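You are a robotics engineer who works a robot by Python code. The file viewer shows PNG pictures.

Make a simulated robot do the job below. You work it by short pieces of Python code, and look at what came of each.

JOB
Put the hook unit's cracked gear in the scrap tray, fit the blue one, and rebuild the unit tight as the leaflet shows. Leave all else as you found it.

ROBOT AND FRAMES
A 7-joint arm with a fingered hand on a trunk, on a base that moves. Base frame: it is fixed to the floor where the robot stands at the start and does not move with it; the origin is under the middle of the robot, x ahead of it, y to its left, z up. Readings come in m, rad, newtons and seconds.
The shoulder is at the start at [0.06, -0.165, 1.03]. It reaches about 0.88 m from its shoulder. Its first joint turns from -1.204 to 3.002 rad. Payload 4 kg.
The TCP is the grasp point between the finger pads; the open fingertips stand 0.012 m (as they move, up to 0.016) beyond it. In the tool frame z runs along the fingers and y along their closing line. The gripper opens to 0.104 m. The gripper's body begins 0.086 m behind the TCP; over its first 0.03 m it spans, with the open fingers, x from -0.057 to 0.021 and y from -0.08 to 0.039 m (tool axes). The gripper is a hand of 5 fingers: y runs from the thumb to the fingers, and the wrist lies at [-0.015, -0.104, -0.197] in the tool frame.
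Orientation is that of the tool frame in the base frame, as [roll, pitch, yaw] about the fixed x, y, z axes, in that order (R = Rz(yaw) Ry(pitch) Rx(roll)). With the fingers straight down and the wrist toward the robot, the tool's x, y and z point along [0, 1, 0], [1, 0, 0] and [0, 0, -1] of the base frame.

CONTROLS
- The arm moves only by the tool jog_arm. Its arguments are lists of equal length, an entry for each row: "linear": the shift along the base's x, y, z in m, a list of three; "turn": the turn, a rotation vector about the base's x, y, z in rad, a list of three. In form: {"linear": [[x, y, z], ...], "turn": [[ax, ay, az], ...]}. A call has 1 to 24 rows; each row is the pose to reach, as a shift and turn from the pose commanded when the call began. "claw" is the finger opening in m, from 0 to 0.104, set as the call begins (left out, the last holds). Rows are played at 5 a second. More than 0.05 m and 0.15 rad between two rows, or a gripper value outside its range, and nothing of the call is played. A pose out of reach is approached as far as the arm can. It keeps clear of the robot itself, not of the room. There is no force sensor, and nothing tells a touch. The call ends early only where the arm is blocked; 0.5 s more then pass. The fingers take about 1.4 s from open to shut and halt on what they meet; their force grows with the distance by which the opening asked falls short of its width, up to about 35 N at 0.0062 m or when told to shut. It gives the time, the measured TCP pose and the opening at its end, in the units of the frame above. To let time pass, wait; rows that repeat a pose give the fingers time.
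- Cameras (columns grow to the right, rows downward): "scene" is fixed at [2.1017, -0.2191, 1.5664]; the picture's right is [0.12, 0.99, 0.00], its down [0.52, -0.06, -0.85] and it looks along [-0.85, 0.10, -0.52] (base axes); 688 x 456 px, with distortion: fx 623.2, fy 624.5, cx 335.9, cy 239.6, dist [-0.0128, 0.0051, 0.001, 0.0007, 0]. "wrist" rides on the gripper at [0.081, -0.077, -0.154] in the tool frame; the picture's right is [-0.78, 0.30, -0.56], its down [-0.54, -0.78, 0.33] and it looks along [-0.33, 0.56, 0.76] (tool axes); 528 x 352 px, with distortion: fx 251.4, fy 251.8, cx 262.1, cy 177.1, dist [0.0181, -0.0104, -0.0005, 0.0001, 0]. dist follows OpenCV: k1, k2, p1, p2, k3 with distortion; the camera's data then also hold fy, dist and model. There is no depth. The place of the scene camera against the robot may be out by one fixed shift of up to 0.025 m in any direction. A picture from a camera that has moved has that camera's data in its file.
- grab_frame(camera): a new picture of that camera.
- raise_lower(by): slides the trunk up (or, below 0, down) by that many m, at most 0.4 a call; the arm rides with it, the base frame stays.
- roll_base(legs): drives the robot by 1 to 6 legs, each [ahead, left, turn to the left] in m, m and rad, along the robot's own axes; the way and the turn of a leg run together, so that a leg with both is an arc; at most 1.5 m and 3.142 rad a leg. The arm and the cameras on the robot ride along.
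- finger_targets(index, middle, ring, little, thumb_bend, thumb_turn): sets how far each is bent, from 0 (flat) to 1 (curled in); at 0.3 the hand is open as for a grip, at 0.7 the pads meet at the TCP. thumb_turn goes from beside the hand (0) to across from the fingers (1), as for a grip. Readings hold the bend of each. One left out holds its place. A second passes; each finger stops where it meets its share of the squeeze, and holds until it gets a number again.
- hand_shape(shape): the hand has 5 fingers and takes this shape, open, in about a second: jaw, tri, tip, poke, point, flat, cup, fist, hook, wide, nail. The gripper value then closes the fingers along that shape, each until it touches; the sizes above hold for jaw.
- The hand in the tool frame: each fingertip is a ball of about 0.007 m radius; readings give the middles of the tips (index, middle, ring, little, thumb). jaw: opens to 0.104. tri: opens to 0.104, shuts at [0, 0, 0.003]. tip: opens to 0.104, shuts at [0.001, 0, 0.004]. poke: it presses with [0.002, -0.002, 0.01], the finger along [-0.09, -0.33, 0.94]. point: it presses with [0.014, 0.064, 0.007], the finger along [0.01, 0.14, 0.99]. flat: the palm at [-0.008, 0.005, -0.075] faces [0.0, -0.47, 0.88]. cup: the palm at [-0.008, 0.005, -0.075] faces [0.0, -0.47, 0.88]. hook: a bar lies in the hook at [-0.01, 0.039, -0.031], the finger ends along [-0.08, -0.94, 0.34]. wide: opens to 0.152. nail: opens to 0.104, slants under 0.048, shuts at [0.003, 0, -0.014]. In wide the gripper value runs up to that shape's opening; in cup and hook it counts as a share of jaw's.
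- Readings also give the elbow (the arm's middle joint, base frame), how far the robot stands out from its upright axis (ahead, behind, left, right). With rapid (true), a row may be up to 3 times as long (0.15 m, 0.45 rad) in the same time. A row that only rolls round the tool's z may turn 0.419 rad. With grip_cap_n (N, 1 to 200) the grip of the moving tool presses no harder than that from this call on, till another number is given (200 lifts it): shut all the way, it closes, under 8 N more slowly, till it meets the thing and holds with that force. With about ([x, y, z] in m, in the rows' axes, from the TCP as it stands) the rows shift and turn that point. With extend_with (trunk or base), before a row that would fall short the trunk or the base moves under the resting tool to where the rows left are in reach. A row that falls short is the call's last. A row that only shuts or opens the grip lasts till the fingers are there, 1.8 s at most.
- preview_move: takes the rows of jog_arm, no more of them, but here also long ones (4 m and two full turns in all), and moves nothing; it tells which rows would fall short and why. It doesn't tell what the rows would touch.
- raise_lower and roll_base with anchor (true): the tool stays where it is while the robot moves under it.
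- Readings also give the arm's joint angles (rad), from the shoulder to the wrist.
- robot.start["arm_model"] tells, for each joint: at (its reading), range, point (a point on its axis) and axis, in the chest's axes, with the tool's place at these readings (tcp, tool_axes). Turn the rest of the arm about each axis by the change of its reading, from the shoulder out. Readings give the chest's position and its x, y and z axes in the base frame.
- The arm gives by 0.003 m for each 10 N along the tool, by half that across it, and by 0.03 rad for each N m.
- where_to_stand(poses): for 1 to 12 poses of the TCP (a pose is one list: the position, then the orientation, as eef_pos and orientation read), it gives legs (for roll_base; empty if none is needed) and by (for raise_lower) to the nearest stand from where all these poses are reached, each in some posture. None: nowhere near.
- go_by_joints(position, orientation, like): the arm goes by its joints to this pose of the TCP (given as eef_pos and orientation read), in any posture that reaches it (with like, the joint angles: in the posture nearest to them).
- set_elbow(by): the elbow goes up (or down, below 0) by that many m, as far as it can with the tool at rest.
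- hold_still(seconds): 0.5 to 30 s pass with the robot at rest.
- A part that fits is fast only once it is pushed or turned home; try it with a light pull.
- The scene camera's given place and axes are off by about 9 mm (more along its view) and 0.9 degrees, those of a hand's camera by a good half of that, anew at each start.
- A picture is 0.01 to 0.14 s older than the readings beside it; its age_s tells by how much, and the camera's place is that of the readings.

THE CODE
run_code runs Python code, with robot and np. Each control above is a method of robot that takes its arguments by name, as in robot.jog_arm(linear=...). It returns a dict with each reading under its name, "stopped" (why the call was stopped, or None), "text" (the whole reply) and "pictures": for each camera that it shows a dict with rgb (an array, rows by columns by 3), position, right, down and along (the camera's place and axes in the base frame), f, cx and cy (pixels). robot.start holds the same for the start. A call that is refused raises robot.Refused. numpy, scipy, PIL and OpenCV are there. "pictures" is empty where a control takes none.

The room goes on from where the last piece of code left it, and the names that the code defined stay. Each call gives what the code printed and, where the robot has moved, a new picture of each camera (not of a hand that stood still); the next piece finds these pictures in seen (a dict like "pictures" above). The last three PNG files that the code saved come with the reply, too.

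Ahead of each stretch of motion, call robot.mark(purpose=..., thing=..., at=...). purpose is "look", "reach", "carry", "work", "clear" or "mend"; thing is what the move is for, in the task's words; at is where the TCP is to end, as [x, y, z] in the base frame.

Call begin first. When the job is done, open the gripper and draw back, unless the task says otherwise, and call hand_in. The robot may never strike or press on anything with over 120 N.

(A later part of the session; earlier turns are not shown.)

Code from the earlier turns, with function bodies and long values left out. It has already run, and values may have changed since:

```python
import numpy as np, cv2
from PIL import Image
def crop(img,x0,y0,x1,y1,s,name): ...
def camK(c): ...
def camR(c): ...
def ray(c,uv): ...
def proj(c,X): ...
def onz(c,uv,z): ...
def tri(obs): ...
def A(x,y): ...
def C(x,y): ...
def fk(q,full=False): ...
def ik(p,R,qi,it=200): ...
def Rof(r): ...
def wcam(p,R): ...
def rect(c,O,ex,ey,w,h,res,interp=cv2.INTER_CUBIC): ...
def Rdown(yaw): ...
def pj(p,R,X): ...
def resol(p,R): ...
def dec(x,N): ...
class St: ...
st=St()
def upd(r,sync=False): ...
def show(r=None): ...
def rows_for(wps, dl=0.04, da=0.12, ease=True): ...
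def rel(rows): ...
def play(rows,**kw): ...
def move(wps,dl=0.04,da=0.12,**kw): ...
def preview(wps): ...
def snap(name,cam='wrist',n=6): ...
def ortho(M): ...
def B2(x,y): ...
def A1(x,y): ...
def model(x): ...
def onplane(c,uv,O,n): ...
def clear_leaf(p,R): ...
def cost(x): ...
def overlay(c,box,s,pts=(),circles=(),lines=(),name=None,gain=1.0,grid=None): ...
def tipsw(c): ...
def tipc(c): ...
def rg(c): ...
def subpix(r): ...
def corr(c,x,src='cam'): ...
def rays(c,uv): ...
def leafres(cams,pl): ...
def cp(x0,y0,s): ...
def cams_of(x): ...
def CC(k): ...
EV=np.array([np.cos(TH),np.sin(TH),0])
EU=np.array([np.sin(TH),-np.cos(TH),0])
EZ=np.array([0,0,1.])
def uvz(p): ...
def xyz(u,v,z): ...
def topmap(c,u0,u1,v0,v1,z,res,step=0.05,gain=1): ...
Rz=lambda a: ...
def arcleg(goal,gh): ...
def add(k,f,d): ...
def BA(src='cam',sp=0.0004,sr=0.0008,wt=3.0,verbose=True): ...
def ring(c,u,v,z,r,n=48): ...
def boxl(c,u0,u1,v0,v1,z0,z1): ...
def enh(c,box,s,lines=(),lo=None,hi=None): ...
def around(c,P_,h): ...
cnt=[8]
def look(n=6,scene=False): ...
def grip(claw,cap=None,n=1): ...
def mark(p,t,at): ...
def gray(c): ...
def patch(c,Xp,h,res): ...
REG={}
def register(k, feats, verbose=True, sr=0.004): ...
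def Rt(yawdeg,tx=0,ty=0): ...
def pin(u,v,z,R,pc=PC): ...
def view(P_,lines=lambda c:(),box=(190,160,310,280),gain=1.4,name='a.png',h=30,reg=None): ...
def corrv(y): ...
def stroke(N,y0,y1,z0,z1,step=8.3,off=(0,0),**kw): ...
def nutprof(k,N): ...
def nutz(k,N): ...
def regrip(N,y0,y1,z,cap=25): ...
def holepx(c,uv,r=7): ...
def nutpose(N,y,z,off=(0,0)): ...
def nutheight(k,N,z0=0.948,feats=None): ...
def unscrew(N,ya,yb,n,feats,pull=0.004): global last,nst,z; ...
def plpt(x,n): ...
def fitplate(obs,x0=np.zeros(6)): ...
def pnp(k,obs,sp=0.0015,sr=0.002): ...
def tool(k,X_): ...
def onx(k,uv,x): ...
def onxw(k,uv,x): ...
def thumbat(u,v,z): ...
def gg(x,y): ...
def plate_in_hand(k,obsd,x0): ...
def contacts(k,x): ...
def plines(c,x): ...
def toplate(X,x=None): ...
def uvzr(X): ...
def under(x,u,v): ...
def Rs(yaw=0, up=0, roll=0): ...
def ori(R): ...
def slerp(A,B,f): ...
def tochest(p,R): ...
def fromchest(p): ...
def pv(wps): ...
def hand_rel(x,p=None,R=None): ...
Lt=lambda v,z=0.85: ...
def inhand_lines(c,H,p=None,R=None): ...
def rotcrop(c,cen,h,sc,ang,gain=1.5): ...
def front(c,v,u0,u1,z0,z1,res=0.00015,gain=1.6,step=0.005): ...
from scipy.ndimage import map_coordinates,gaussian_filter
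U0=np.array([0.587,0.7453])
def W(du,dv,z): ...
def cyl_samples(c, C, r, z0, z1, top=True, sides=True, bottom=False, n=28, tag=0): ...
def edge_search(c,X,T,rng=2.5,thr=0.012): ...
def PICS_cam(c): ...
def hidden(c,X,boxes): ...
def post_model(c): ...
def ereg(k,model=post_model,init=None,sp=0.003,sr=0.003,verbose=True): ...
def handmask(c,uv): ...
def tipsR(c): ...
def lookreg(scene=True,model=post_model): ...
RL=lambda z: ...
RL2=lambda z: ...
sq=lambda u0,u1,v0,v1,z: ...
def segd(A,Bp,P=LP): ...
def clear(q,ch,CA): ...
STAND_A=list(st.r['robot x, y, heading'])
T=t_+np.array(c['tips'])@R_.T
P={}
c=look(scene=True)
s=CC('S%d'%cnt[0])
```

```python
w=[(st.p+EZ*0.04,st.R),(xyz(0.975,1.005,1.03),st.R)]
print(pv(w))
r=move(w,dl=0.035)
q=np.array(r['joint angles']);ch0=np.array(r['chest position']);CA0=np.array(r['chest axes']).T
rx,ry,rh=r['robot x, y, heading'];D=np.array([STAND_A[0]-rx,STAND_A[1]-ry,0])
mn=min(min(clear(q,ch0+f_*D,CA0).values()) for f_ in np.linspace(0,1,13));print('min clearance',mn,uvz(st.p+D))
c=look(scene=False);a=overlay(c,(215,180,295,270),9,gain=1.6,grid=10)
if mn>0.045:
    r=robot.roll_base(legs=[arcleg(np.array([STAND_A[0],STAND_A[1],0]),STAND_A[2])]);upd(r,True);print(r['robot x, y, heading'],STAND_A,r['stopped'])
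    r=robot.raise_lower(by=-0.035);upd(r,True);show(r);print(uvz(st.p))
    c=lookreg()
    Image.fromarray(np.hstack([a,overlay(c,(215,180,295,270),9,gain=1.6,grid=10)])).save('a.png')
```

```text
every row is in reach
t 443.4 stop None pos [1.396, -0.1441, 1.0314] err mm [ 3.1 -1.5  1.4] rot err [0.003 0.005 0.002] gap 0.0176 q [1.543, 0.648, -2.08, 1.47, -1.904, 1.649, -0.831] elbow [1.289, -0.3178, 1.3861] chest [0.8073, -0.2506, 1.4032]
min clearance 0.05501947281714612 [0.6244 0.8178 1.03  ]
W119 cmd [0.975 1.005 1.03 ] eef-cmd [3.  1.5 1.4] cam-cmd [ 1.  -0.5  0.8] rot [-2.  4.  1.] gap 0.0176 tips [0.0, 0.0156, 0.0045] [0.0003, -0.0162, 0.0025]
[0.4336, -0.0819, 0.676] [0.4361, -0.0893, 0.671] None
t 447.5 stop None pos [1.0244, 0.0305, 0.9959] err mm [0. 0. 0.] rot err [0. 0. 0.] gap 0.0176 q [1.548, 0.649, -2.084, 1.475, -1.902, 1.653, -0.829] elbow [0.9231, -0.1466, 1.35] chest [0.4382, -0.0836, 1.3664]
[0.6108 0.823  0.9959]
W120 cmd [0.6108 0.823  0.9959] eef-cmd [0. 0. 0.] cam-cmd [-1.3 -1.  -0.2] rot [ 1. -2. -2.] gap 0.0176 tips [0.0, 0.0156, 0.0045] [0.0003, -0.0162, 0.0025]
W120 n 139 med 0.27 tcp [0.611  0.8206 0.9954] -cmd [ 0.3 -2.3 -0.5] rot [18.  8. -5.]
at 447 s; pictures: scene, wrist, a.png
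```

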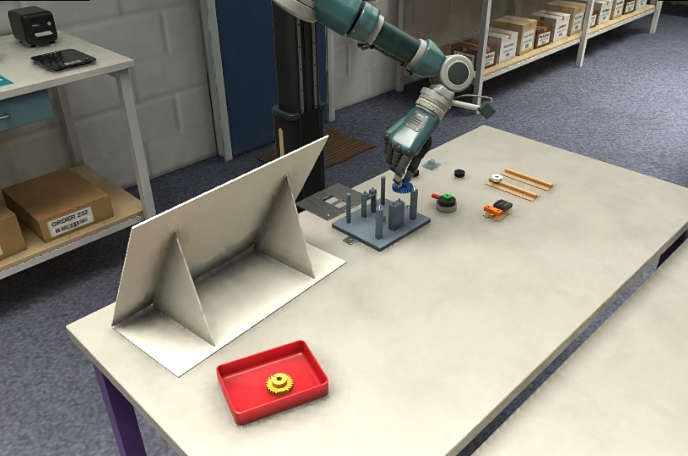

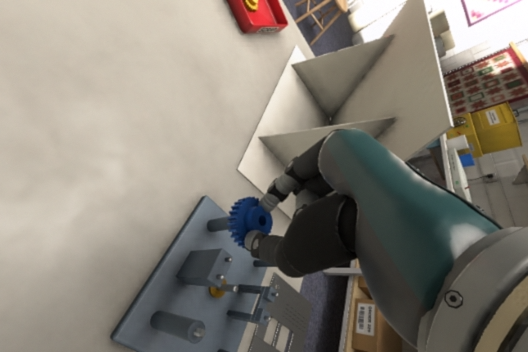

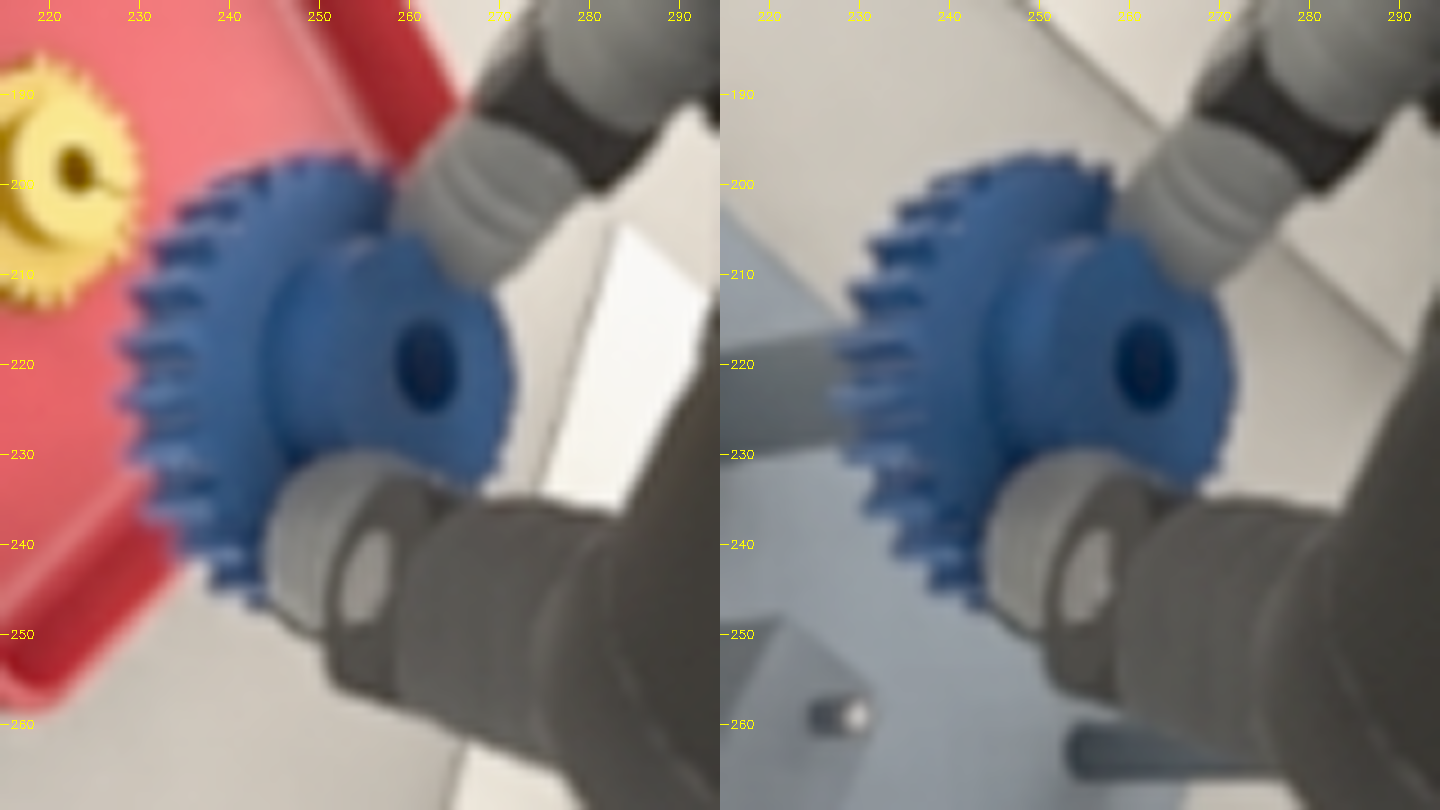

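```python
def blob(c,uv,r=7,ch=None,inv=False):
    im=c['rgb'].astype('f4');g=im.mean(2) if ch is None else im[...,ch]
    x,y=uv
    for it in range(4):
        xs=np.arange(-r,r+.01,0.25);X,Y=np.meshgrid(xs,xs);P=map_coordinates(g,[y+Y,x+X],order=3);m=X**2+Y**2<r*r
        if inv:P=-P
        lo=np.percentile(P[(X**2+Y**2<(0.35*r)**2)],50);hi=np.percentile(P[m&(X**2+Y**2>(0.85*r)**2)],30)
        w=np.clip(((lo+hi)/2-P)/(0.25*(hi-lo))+0.5,0,1)*m
        x+=(w*X).sum()/w.sum();y+=(w*Y).sum()/w.sum()
    return np.array([x,y]),np.sqrt(w.sum()/16/np.pi)
def totool(c,X): t,R_=PICS_cam(c);return R_.T@(X-t)
def raytool(uv,k='W120'):
    c=CC(k);t,R_=PICS_cam(c);o,d=ray(c,uv);return R_.T@(o-t),R_.T@d
def aty(uv,y): o,d=raytool(uv);return o+d*(y-o[1])/d[1]
for k in('W116','W117','W118','W119','W120'): print(k,blob(CC(k),(262,220.3),7))
for k in('W104','W105','W106','W107'): print(k,blob(CC(k),(264.5,221.5),7))
print('spacer top in tool at W103',totool(REG['W103'],xyz(0.587,0.7453,0.893))*1e3, proj(REG['W103'],xyz(0.587,0.7453,0.893)))
Image.fromarray(np.hstack([overlay(CC(k),(235,185,285,265),10,gain=1.6,grid=5) for k in('W103','W104','W120')])).save('a.png')
```

```text
W116 (array([262.044, 221.268]), np.float32(4.221733))
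W117 (array([261.6443, 219.4561]), np.float32(4.100356))
W118 (array([261.6477, 220.6506]), np.float32(4.056389))
W119 (array([261.7923, 220.4201]), np.float32(4.2094097))
W120 (array([261.8047, 220.4075]), np.float32(4.2250094))
W104 (array([264.3822, 221.4493]), np.float32(4.3815327))
W105 (array([264.5532, 221.4845]), np.float32(4.3017206))
W106 (array([264.5873, 221.4128]), np.float32(4.278925))
W107 (array([263.8843, 221.7426]), np.float32(4.2021766))
spacer top in tool at W103 [-1.0368 -1.5136  0.2015] [[264.5847 221.015 ]]
at 447 s; pictures: a.png
```

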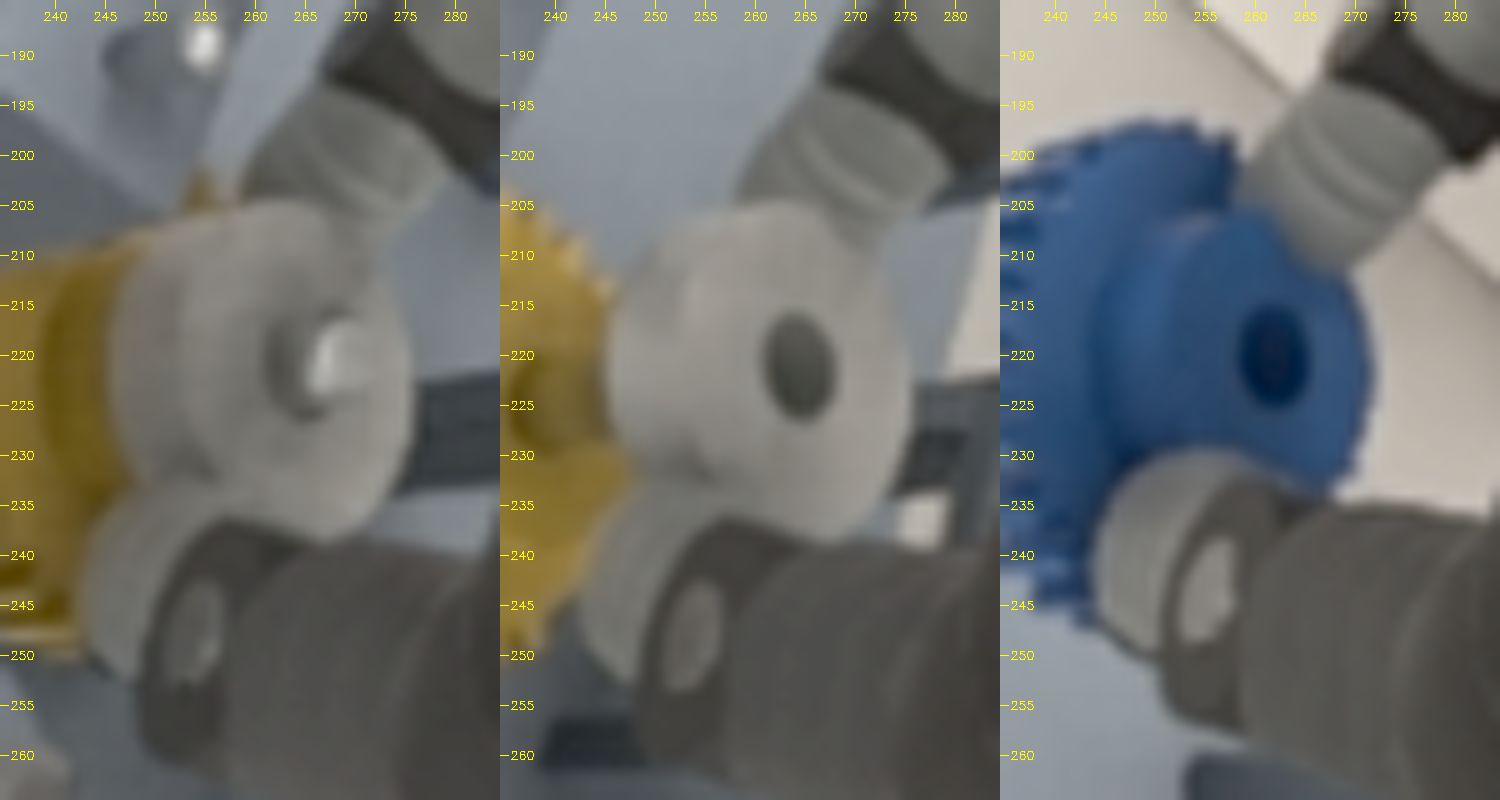

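```python
GT=aty((261.8,220.4),-0.0004);print(GT*1e3, aty((264.4,221.45),-0.0015)*1e3)
Rin=Rt(-90,-1.6,-12)
ZS=0.897
top=xyz(0.587,0.7453,ZS+0.017+0.004)
pg=top-Rin@GT+xyz(0.001,0.0008,0)-xyz(0,0,0)
w=[(xyz(0.595,0.77,0.985),Rin),(pg+EZ*0.045,Rin),(pg,Rin)]
print(pv(w))
mark('carry','blue gear',xyz(0.588,0.746,0.889))
r=move(w,dl=0.02)
c=lookreg();s=CC('S%d'%cnt[0])
def report(c,T,name='top'): 
    X=c['tcpr']+c['Rr']@T;print(name,uvz(X),'off mm',np.round((uvz(X)[:2]-U0)*1e3,1));return X
X=report(c,GT);print(blob(c,(262,220.3),7))
u_,v_,z_=uvz(X)
overlay(c,(200,180,290,270),10,lines=[ring(c,*U0,0.897,0.0037),ring(c,*U0,0.869,0.0037),ring(c,*U0,0.869,0.011),ring(c,u_,v_,z_,0.012),ring(c,u_,v_,z_-0.017,0.021)],name='a.png',gain=1.6)
overlay(s,(355,175,405,225),18,lines=[proj(s,[W(0,0,0.87),W(0,0,0.93)]),ring(s,u_,v_,z_-0.017,0.021),ring(s,u_,v_,z_-0.009,0.021)],name='b.png',gain=1.3)
```

```text
[-0.4866 -0.4     3.9379] [-1.436  -1.5     1.0088]
every row is in reach
t 450.0 stop None pos [0.9513, 0.0001, 0.9214] err mm [ 0.2 -1.2 -0.4] rot err [-0.004  0.004  0.002] gap 0.0179 q [1.395, 0.653, -2.107, 1.592, -1.934, 1.625, -0.546] elbow [0.9189, -0.1527, 1.3056] chest [0.4381, -0.0838, 1.3666]
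W121 cmd [0.5883 0.7474 0.9218] eef-cmd [ 1.  -0.6 -0.4] cam-cmd [ 1.2 -2.8 -0.4] rot [-6. -1.  3.] gap 0.0179 tips [0.0, 0.0156, 0.0045] [0.0003, -0.0162, 0.0025]
W121 n 190 med 0.36 tcp [0.5894 0.7465 0.9207] -cmd [ 1.1 -0.9 -1. ] rot [3. 8. 1.]
top [0.5891 0.7452 0.917 ] off mm [ 2.1 -0.1]
(array([261.4965, 219.8709]), np.float32(4.227087))
at 450 s; pictures: scene, wrist, a.png, b.png
```

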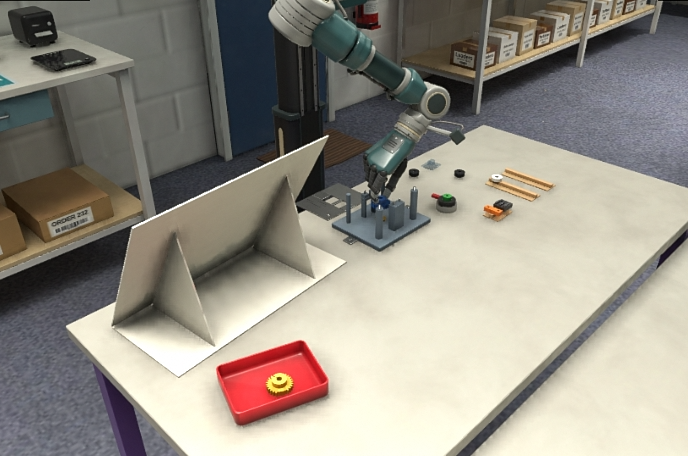

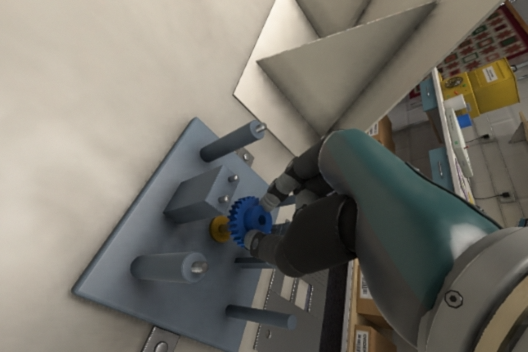

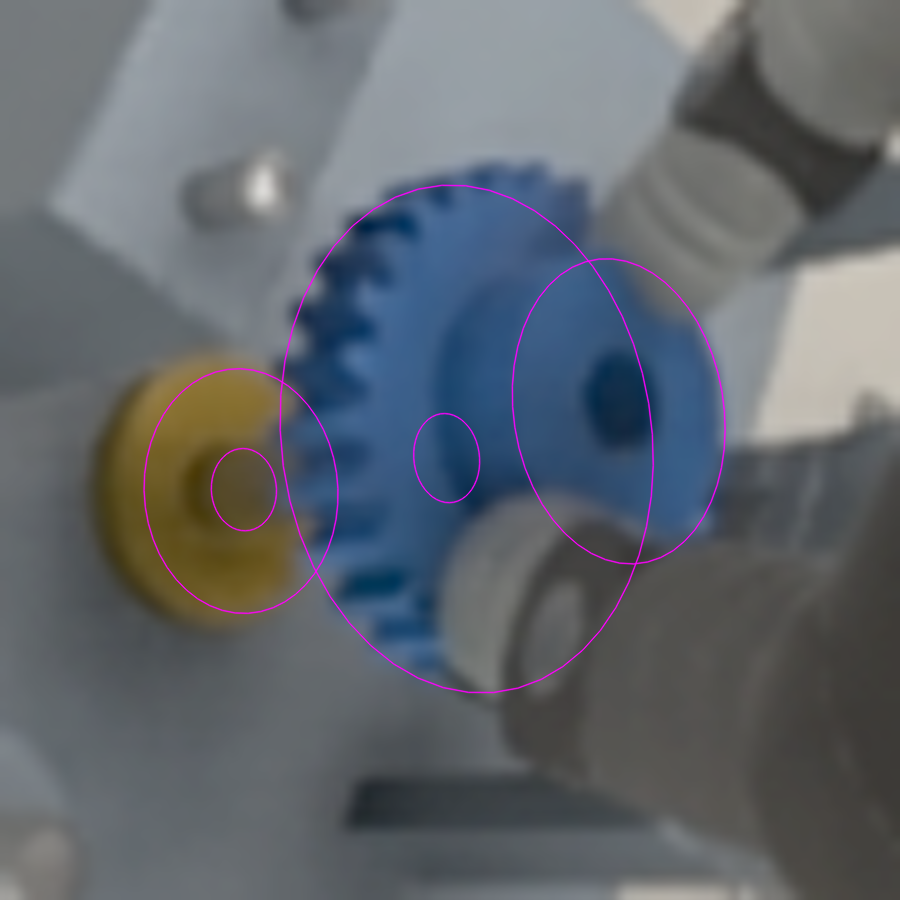

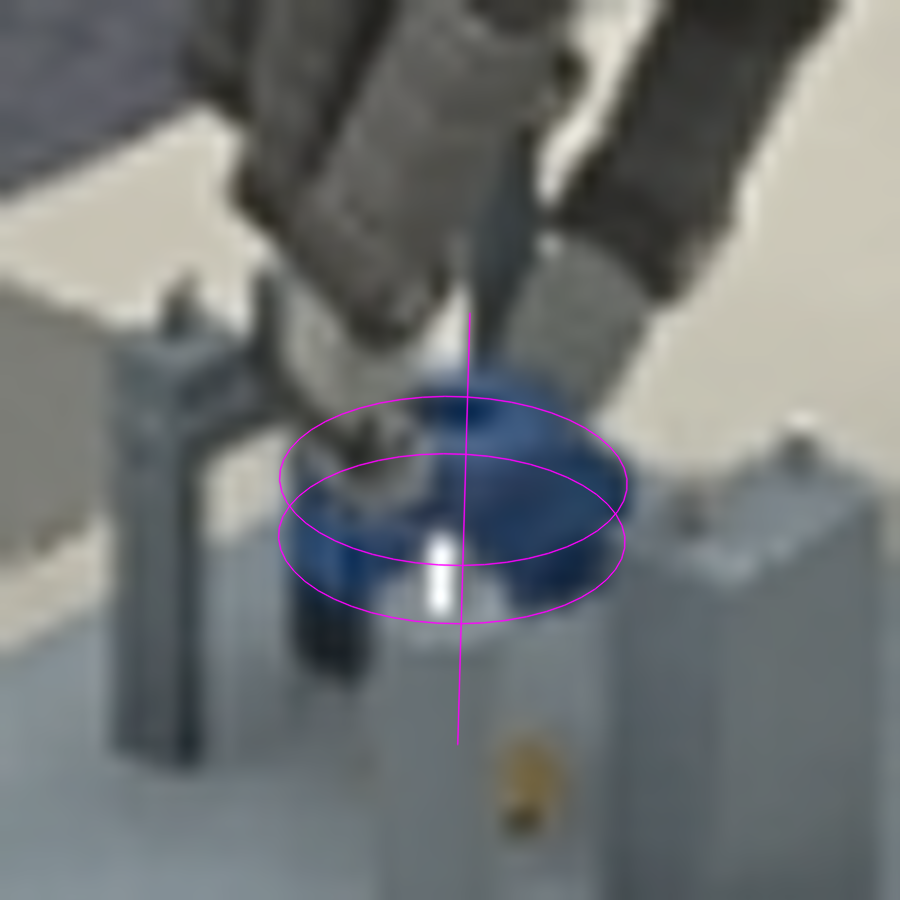

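```python
pg=st.p-EU*0.0022+EV*0.0001-EZ*0.002
r=move([(pg,Rin)],dl=0.004)
c=lookreg();s=CC('S%d'%cnt[0])
hb=blob(c,(262,220.3),7)[0];print(hb);GT=aty(hb,-0.0003);X=report(c,GT)
```

```text
t 450.5 stop None pos [0.9508, 0.0025, 0.9194] err mm [ 0.9 -0.6 -0.4] rot err [-0.004  0.004  0.002] gap 0.0179 q [1.389, 0.644, -2.105, 1.585, -1.932, 1.623, -0.543] elbow [0.9146, -0.1508, 1.3059] chest [0.438, -0.0837, 1.3666]
W122 cmd [0.5861 0.7475 0.9198] eef-cmd [ 1.   0.4 -0.4] cam-cmd [ 0.2 -1.1 -0.8] rot [-5. -1.  4.] gap 0.0179 tips [0.0, 0.0156, 0.0045] [0.0003, -0.0162, 0.0025]
W122 n 187 med 0.31 tcp [0.5868 0.747  0.9189] -cmd [ 0.7 -0.5 -0.9] rot [2. 8. 1.]
[261.4178 219.7667]
top [0.5865 0.7465 0.9154] off mm [-0.5  1.2]
at 451 s; pictures: scene, wrist
```

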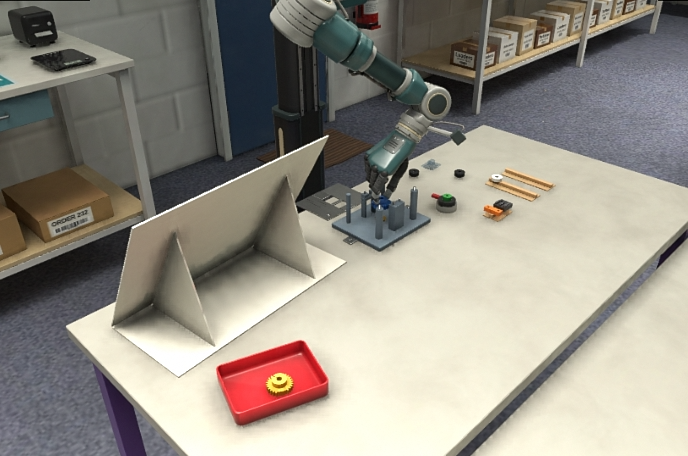

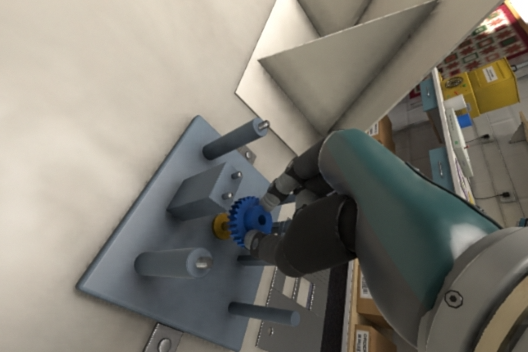

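```python
pg=st.p-EV*0.0008+EU*0.0001-EZ*0.006
r=move([(st.p-EV*0.0008-EZ*0.001,Rin),(pg,Rin)],dl=0.003)
c=lookreg();s=CC('S%d'%cnt[0])
hb=blob(c,(262,220.3),7)[0];print(hb);X=report(c,GT)
Image.fromarray(np.hstack([overlay(CC(k),(205,180,285,270),9,gain=1.6,grid=10) for k in('W122','W%d'%cnt[0])])).save('a.png')
```

```text
t 451.6 stop None pos [0.949, 0.0023, 0.9139] err mm [-0.3 -0.2  0.1] rot err [-0.004  0.004  0.002] gap 0.018 q [1.377, 0.639, -2.107, 1.573, -1.937, 1.616, -0.543] elbow [0.9183, -0.1492, 1.3036] chest [0.4381, -0.0838, 1.3666]
W123 cmd [0.5862 0.7467 0.9138] eef-cmd [-0.  -0.4  0.1] cam-cmd [ 1.6 -1.8 -1.2] rot [-5. -1.  3.] gap 0.018 tips [-0.0001, 0.0167, 0.0042] [0.0003, -0.0162, 0.0025]
W123 n 193 med 0.29 tcp [0.5864 0.7467 0.9134] -cmd [ 0.2 -0.  -0.4] rot [2. 3. 1.]
[261.9904 219.9149]
top [0.5862 0.7462 0.9099] off mm [-0.8  0.9]
at 452 s; pictures: scene, wrist, a.png
```

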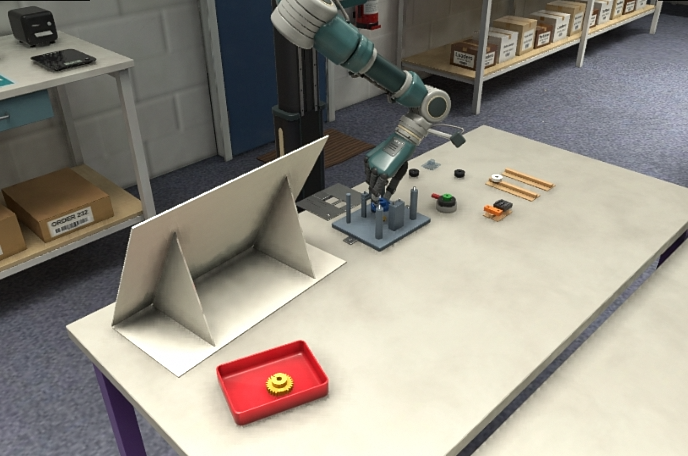

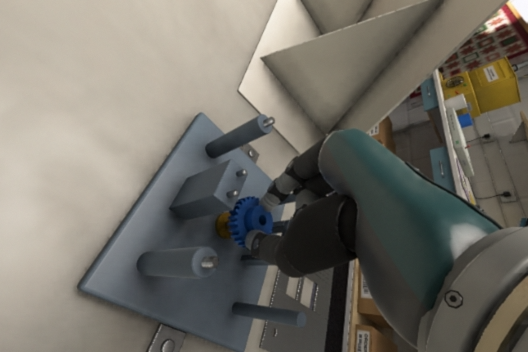

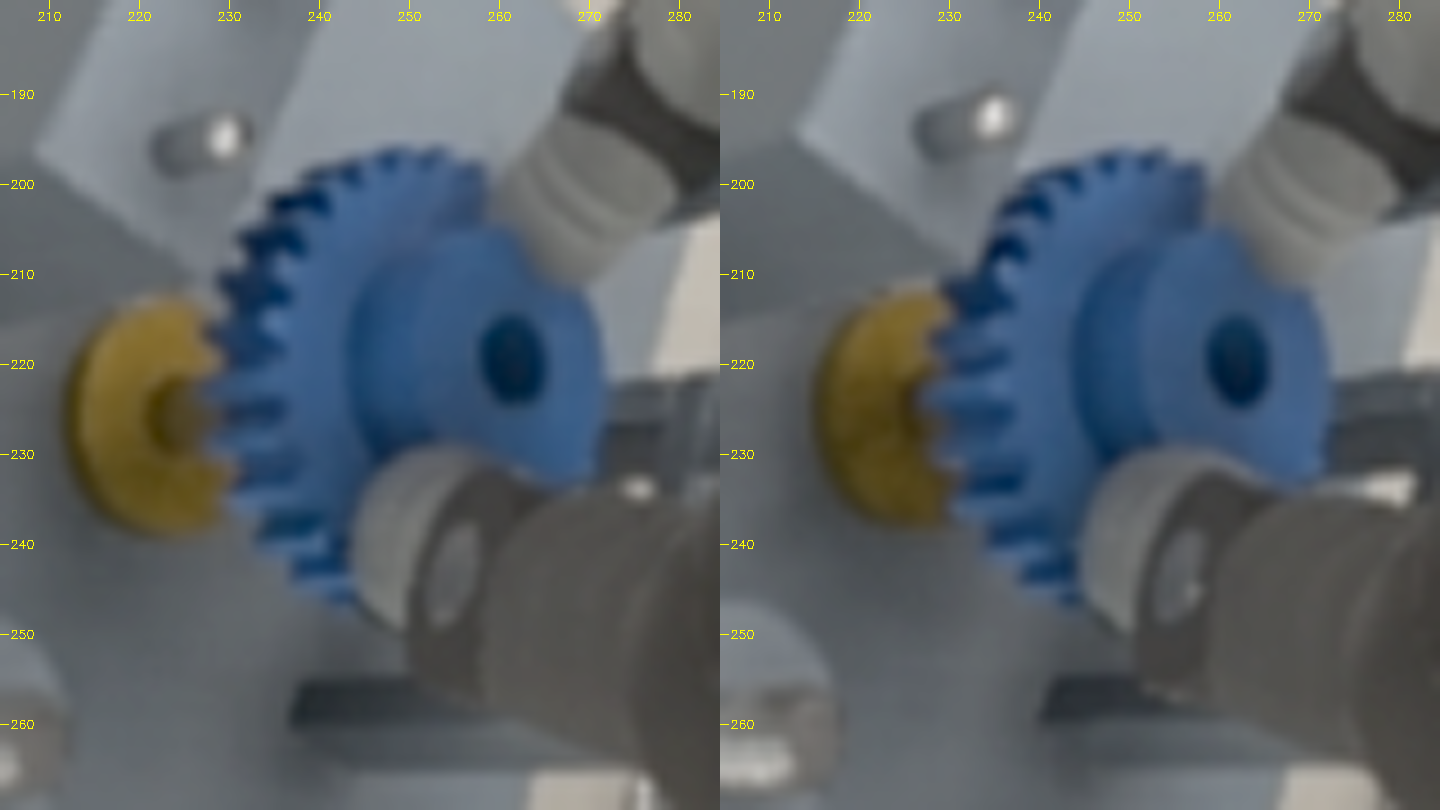

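```python
pg=st.p+EU*0.0005-EV*0.0006-EZ*0.0245
mark('work','blue gear',pg-EZ*0.003)
r=move([(st.p+EU*0.0005-EV*0.0006-EZ*0.003,Rin),(pg,Rin)],dl=0.005)
c=lookreg();X=report(c,GT);k1='W%d'%cnt[0]
r=move([(st.p-EZ*0.003,Rin)],dl=0.003)
c=lookreg();X=report(c,GT);s=CC('S%d'%cnt[0])
Image.fromarray(np.hstack([overlay(CC(k),(215,180,285,270),7,gain=1.6,grid=10) for k in('W102',k1,'W%d'%cnt[0])])).save('a.png')
Image.fromarray(np.hstack([overlay(CC(k),(360,185,400,230),18,gain=1.4,grid=10) for k in('S107b','S%d'%cnt[0])])).save('b.png')
```

```text
t 453.0 stop None pos [0.9504, 0.0011, 0.8893] err mm [ 1.3 -0.7  0. ] rot err [-0.004  0.004  0.002] gap 0.0179 q [1.328, 0.611, -2.114, 1.511, -1.957, 1.573, -0.546] elbow [0.909, -0.1405, 1.2865] chest [0.4378, -0.0836, 1.3667]
W124 cmd [0.5867 0.7461 0.8893] eef-cmd [1.3 0.6 0. ] cam-cmd [ 0.8 -2.3 -1.4] rot [-6. -1.  3.] gap 0.0179 tips [-0.0001, 0.0167, 0.0042] [-0.0007, -0.0153, 0.0027]
W124 n 188 med 0.32 tcp [0.5875 0.7466 0.8877] -cmd [ 0.9  0.5 -1.6] rot [4. 3. 3.]
top [0.5873 0.7461 0.8841] off mm [0.3 0.8]
t 453.4 stop None pos [0.9504, 0.0013, 0.8891] err mm [ 1.3 -0.5  2.8] rot err [-0.003  0.001  0.003] gap 0.018 q [1.326, 0.609, -2.114, 1.508, -1.958, 1.573, -0.545] elbow [0.9125, -0.1399, 1.289] chest [0.4372, -0.0837, 1.3684]
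W125 cmd [0.5867 0.7461 0.8863] eef-cmd [1.1 0.7 2.8] cam-cmd [ 0.7 -2.1  1.4] rot [-4. -2.  2.] gap 0.018 tips [-0.0001, 0.0167, 0.0042] [-0.0007, -0.0153, 0.0027]
W125 n 189 med 0.32 tcp [0.5874 0.7467 0.8874] -cmd [0.7 0.6 1.2] rot [5. 4. 3.]
top [0.5872 0.7462 0.8839] off mm [0.2 0.9]
at 454 s; pictures: scene, wrist, a.png, b.png
```

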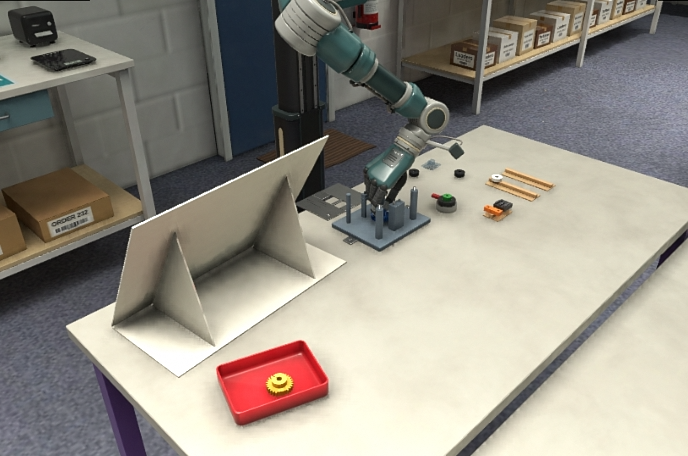

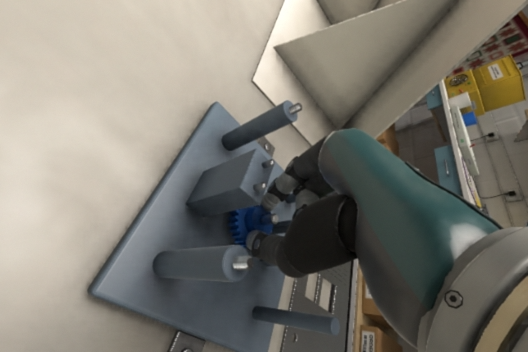

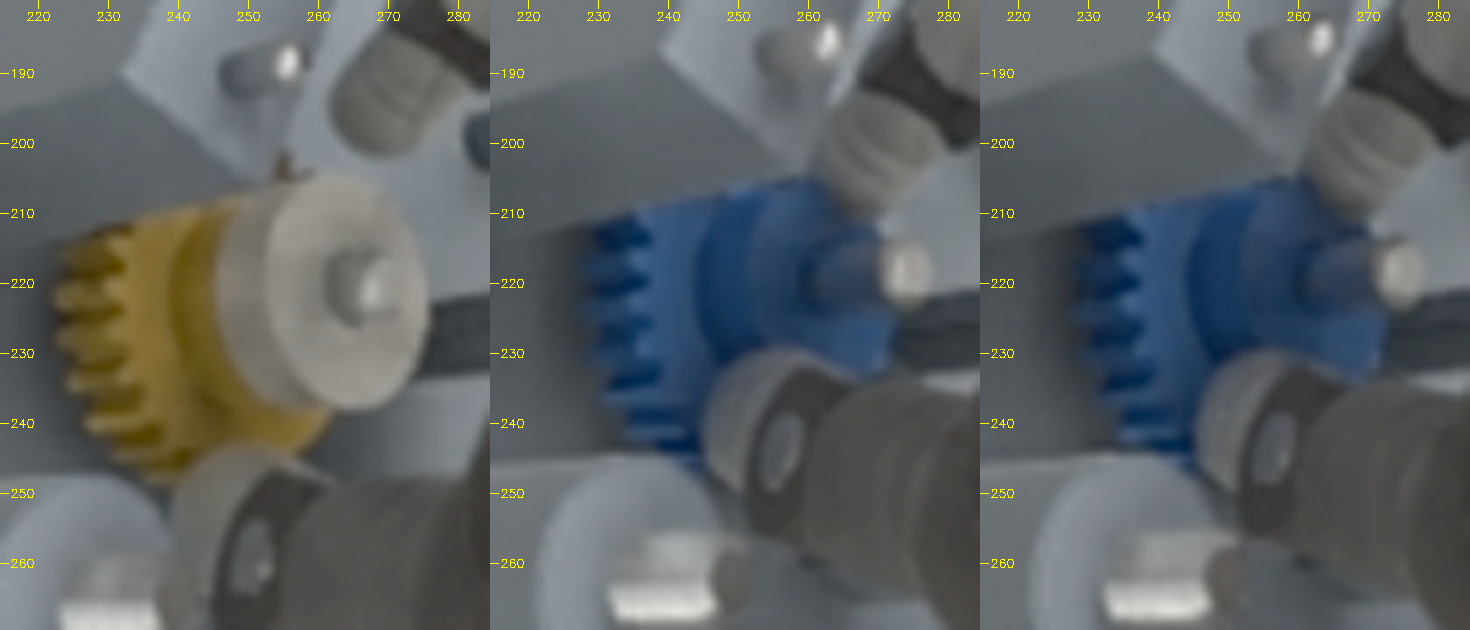

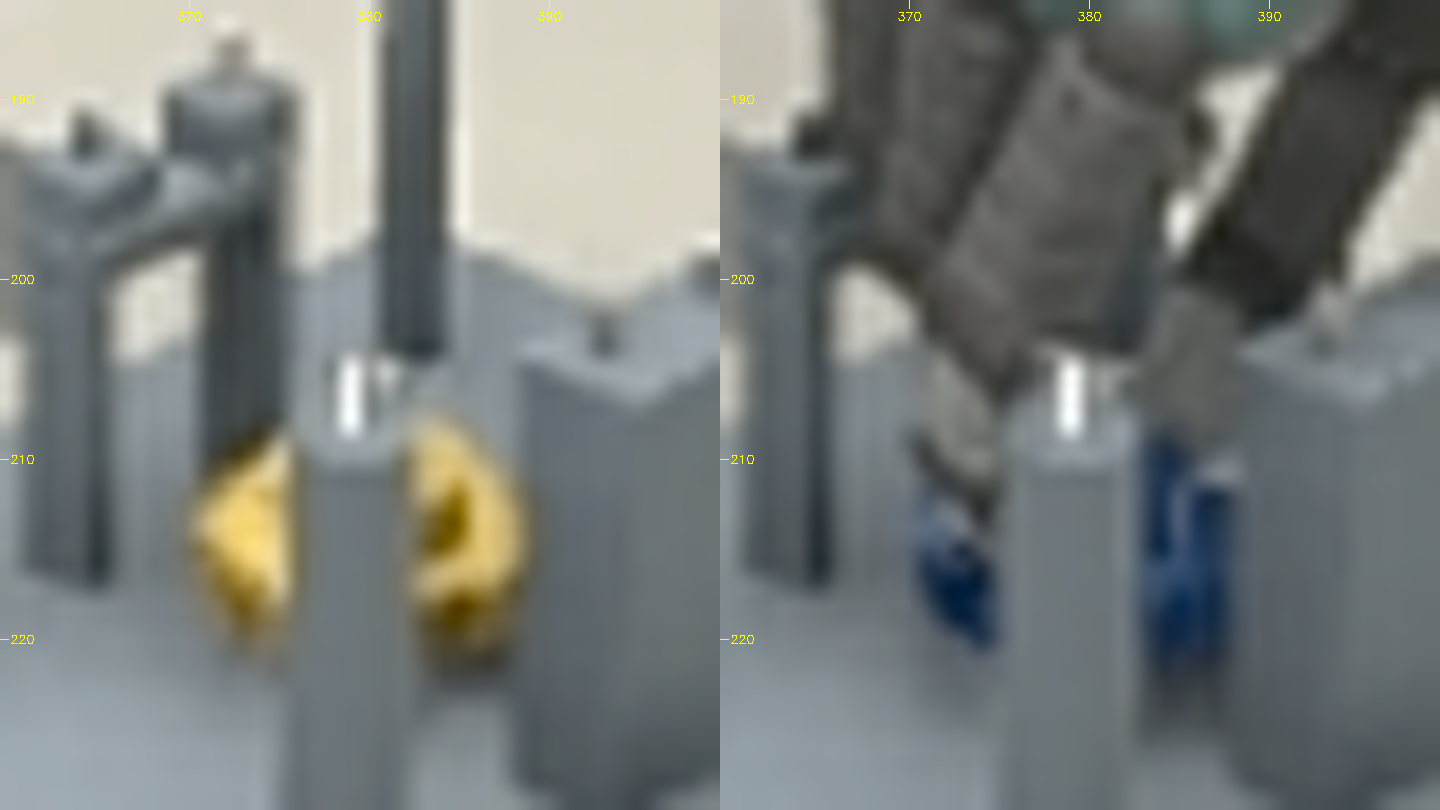

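```python
mark('work','blue gear',st.p+EZ*0.007)
r=move([(st.p+EZ*0.003,Rin)],dl=0.003,claw=0.0,grip_cap_n=1.5)
r=move([(st.p+EZ*0.004,Rin)],dl=0.003)
c=lookreg();X=report(c,GT);s=CC('S%d'%cnt[0])
Image.fromarray(np.hstack([overlay(CC(k),(215,180,285,270),10,gain=1.6,grid=10) for k in('W124','W%d'%cnt[0])])).save('a.png')
```

```text
t 454.2 stop None pos [0.9496, 0.0007, 0.8896] err mm [ 0.5 -1.1  0.3] rot err [-0.005  0.005  0.003] gap 0.0185 q [1.328, 0.611, -2.114, 1.511, -1.957, 1.576, -0.545] elbow [0.9125, -0.1399, 1.289] chest [0.4376, -0.0837, 1.3682]
t 455.0 stop None pos [0.9494, 0.0016, 0.8936] err mm [ 0.3 -0.2  0.3] rot err [-0.005  0.005  0.003] gap 0.0209 q [1.337, 0.616, -2.112, 1.525, -1.953, 1.583, -0.543] elbow [0.9125, -0.1427, 1.2899] chest [0.4375, -0.0843, 1.3673]
W126 cmd [0.5867 0.7461 0.8933] eef-cmd [0.3 0.1 0.3] cam-cmd [ 0.5 -0.3  0.5] rot [-5. -1.  5.] gap 0.0209 tips [0.0006, 0.0177, 0.0035] [-0.0001, -0.0169, 0.0031]
W126 n 182 med 0.29 tcp [0.5863 0.7463 0.8928] -cmd [-0.4  0.2 -0.4] rot [1. 3. 1.]
top [0.5861 0.7458 0.8893] off mm [-0.9  0.5]
at 455 s; pictures: scene, wrist, a.png
```

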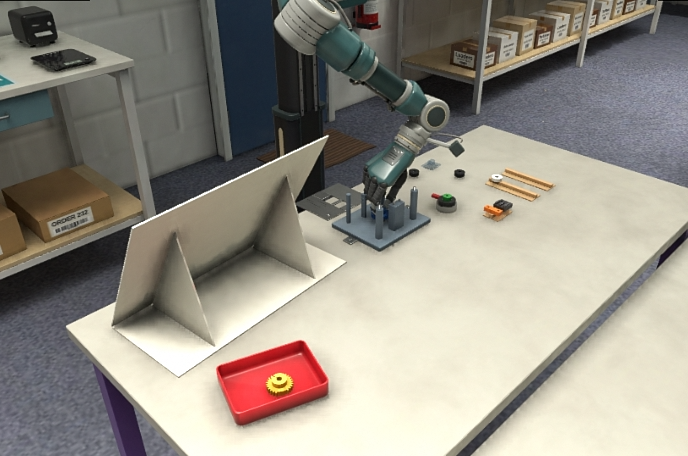

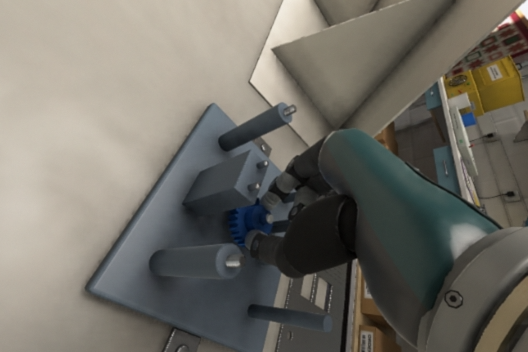

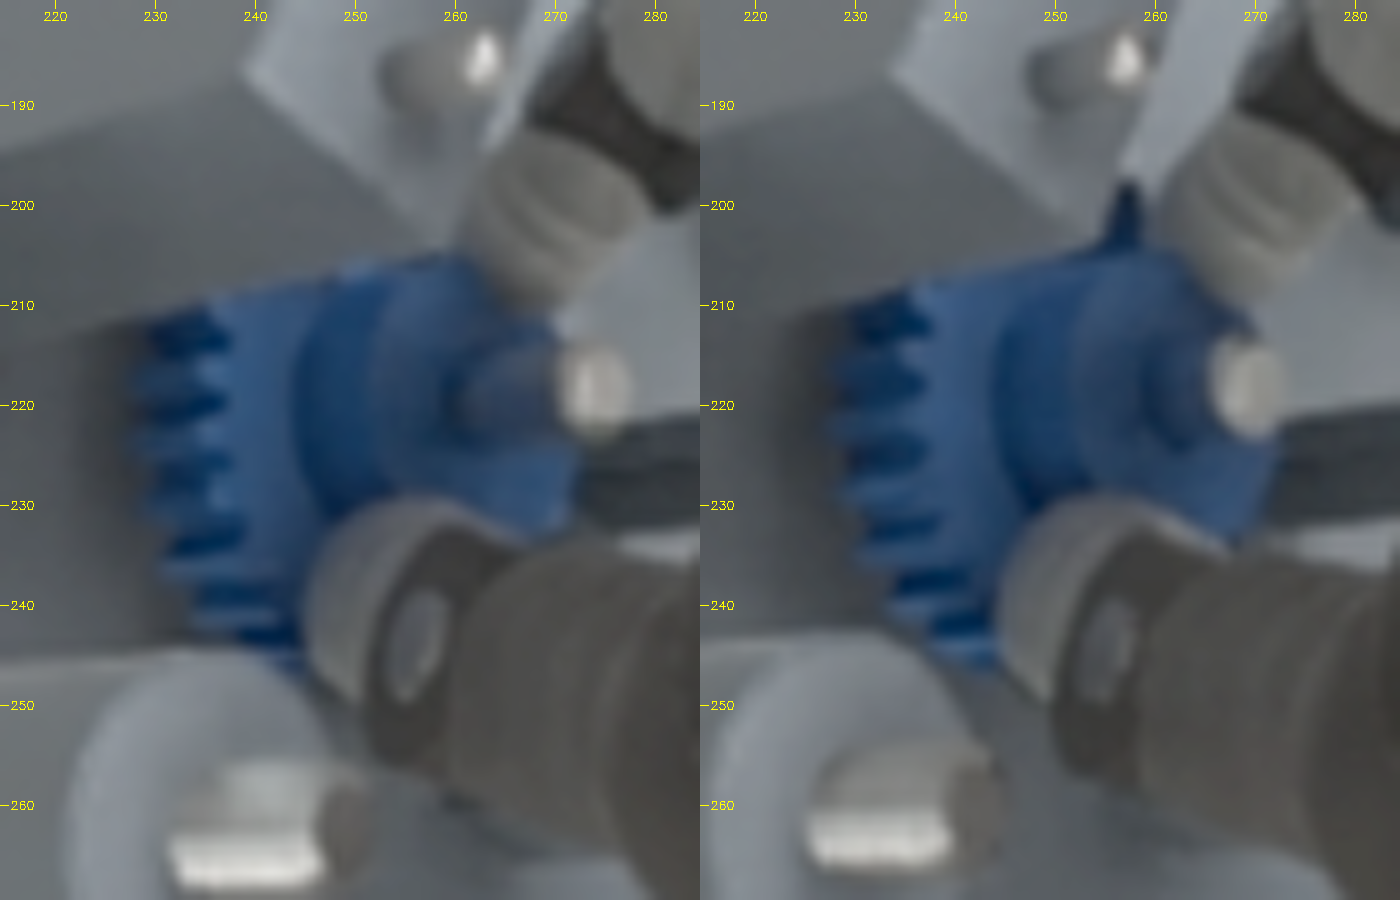

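```python
ims=[]
for k in('W108','W109','W104','W125'):
    c_=REG[k];ims.append(topmap(c_,0.565,0.61,0.722,0.775,0.885,0.00012,0.005,2.0))
Image.fromarray(np.hstack(ims)).save('a.png')
def zview(c,z0=0.86,z1=0.90,res=0.00008,h=0.024,gain=2.0):
    # plane through the spindle axis facing the camera
    d=np.array(c['position'])-W(0,0,0);d[2]=0;d/=np.linalg.norm(d);e=np.cross(EZ,d)
    ss=np.arange(-h,h,res);zs=np.arange(z1,z0,-res);S_,Z=np.meshgrid(ss,zs)
    X=W(0,0,0)[None]+S_.ravel()[:,None]*e+Z.ravel()[:,None]*EZ;uv=proj(c,X).reshape(len(zs),len(ss),2).astype('f4')
    im=np.clip(cv2.remap(np.clip(255*(c['rgb']/255.)**(1/gain),0,255).astype('f4'),uv[...,0],uv[...,1],cv2.INTER_CUBIC),0,255).astype('u1')
    for z in np.arange(np.ceil(z0/0.005)*0.005,z1,0.005):
        y=int((z1-z)/res);cv2.line(im,(0,y),(10,y),(255,255,0),1);cv2.putText(im,'%d'%round(z*1e3),(12,y+4),0,0.4,(255,255,0),1)
    return im
Image.fromarray(np.hstack([zview(REG[k],0.835,0.905,0.0001) for k in('W102','W125','W122')])).save('b.png')
```

```text
at 455 s; pictures: a.png, b.png
```

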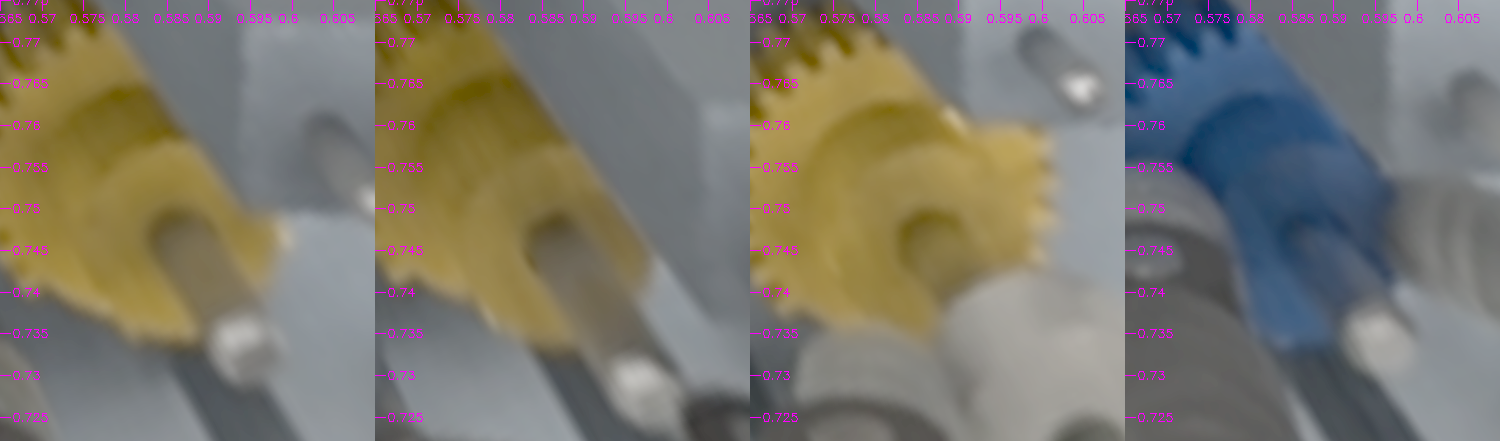

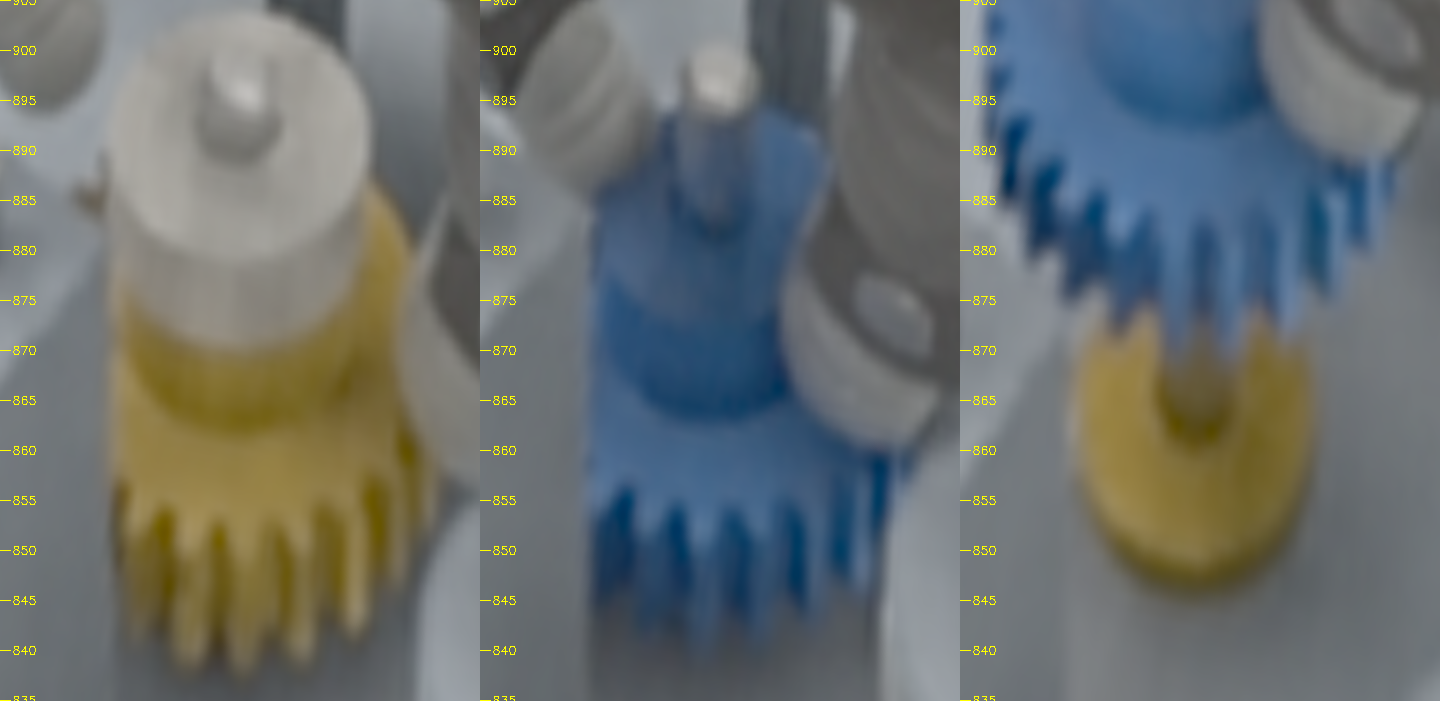

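```python
pg=st.p-EZ*0.0095+EU*0.0003
mark('work','blue gear',pg)
r=move([(pg,Rin)],dl=0.004,claw=0.0,grip_cap_n=11)
c=lookreg(False);X=report(c,GT)
mark('clear','blue gear',pg+EZ*0.09)
r=move([(st.p+EZ*0.005,Rin)],dl=0.005,claw=0.04)
r=grip(0.04,None,1)
c=lookreg()
Image.fromarray(np.hstack([zview(REG[k],0.835,0.905,0.0001) for k in('W102','W%d'%(cnt[0]-1),'W%d'%cnt[0])])).save('b.png')
```

```text
t 456.1 stop None pos [0.9505, 0.0025, 0.8881] err mm [1.2 1.  4.3] rot err [-0.004 -0.     0.004] gap 0.0174 q [1.325, 0.606, -2.112, 1.499, -1.957, 1.574, -0.55] elbow [0.9112, -0.1432, 1.2875] chest [0.4352, -0.0841, 1.3664]
W127 cmd [0.587  0.7461 0.8838] eef-cmd [-0.   1.5  4.3] cam-cmd [ 0.4 -0.2  4.3] rot [-4. -5.  3.] gap 0.0174 tips [0.0013, 0.0162, 0.0037] [-0.0014, -0.0156, 0.0028]
W127 n 190 med 0.33 tcp [0.5873 0.7471 0.888 ] -cmd [0.3 1.  4.2] rot [ 3. -0.  2.]
top [0.5871 0.7466 0.8844] off mm [0.1 1.3]
t 456.8 stop None pos [0.9505, 0.0026, 0.8886] err mm [ 1.2  1.1 -0.2] rot err [-0.006  0.004  0.003] gap 0.0211 q [1.328, 0.609, -2.112, 1.51, -1.957, 1.576, -0.546] elbow [0.9136, -0.1388, 1.2878] chest [0.4364, -0.0839, 1.3674]
gap 0.0393 bend [0.54, 0.94, 0.96, 0.96, 0.55, 1.0] None
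W128 cmd [0.587  0.7461 0.8888] eef-cmd [-0.3  1.1 -0.2] cam-cmd [ 0.6 -0.6  0.9] rot [-6. -3.  4.] gap 0.0393 tips [0.0001, 0.0269, 0.0038] [0.0005, -0.0274, 0.0021]
W128 n 179 med 0.32 tcp [0.5868 0.747  0.8885] -cmd [-0.2  0.9 -0.2] rot [4. 5. 2.]
at 458 s; pictures: scene, wrist, b.png
```

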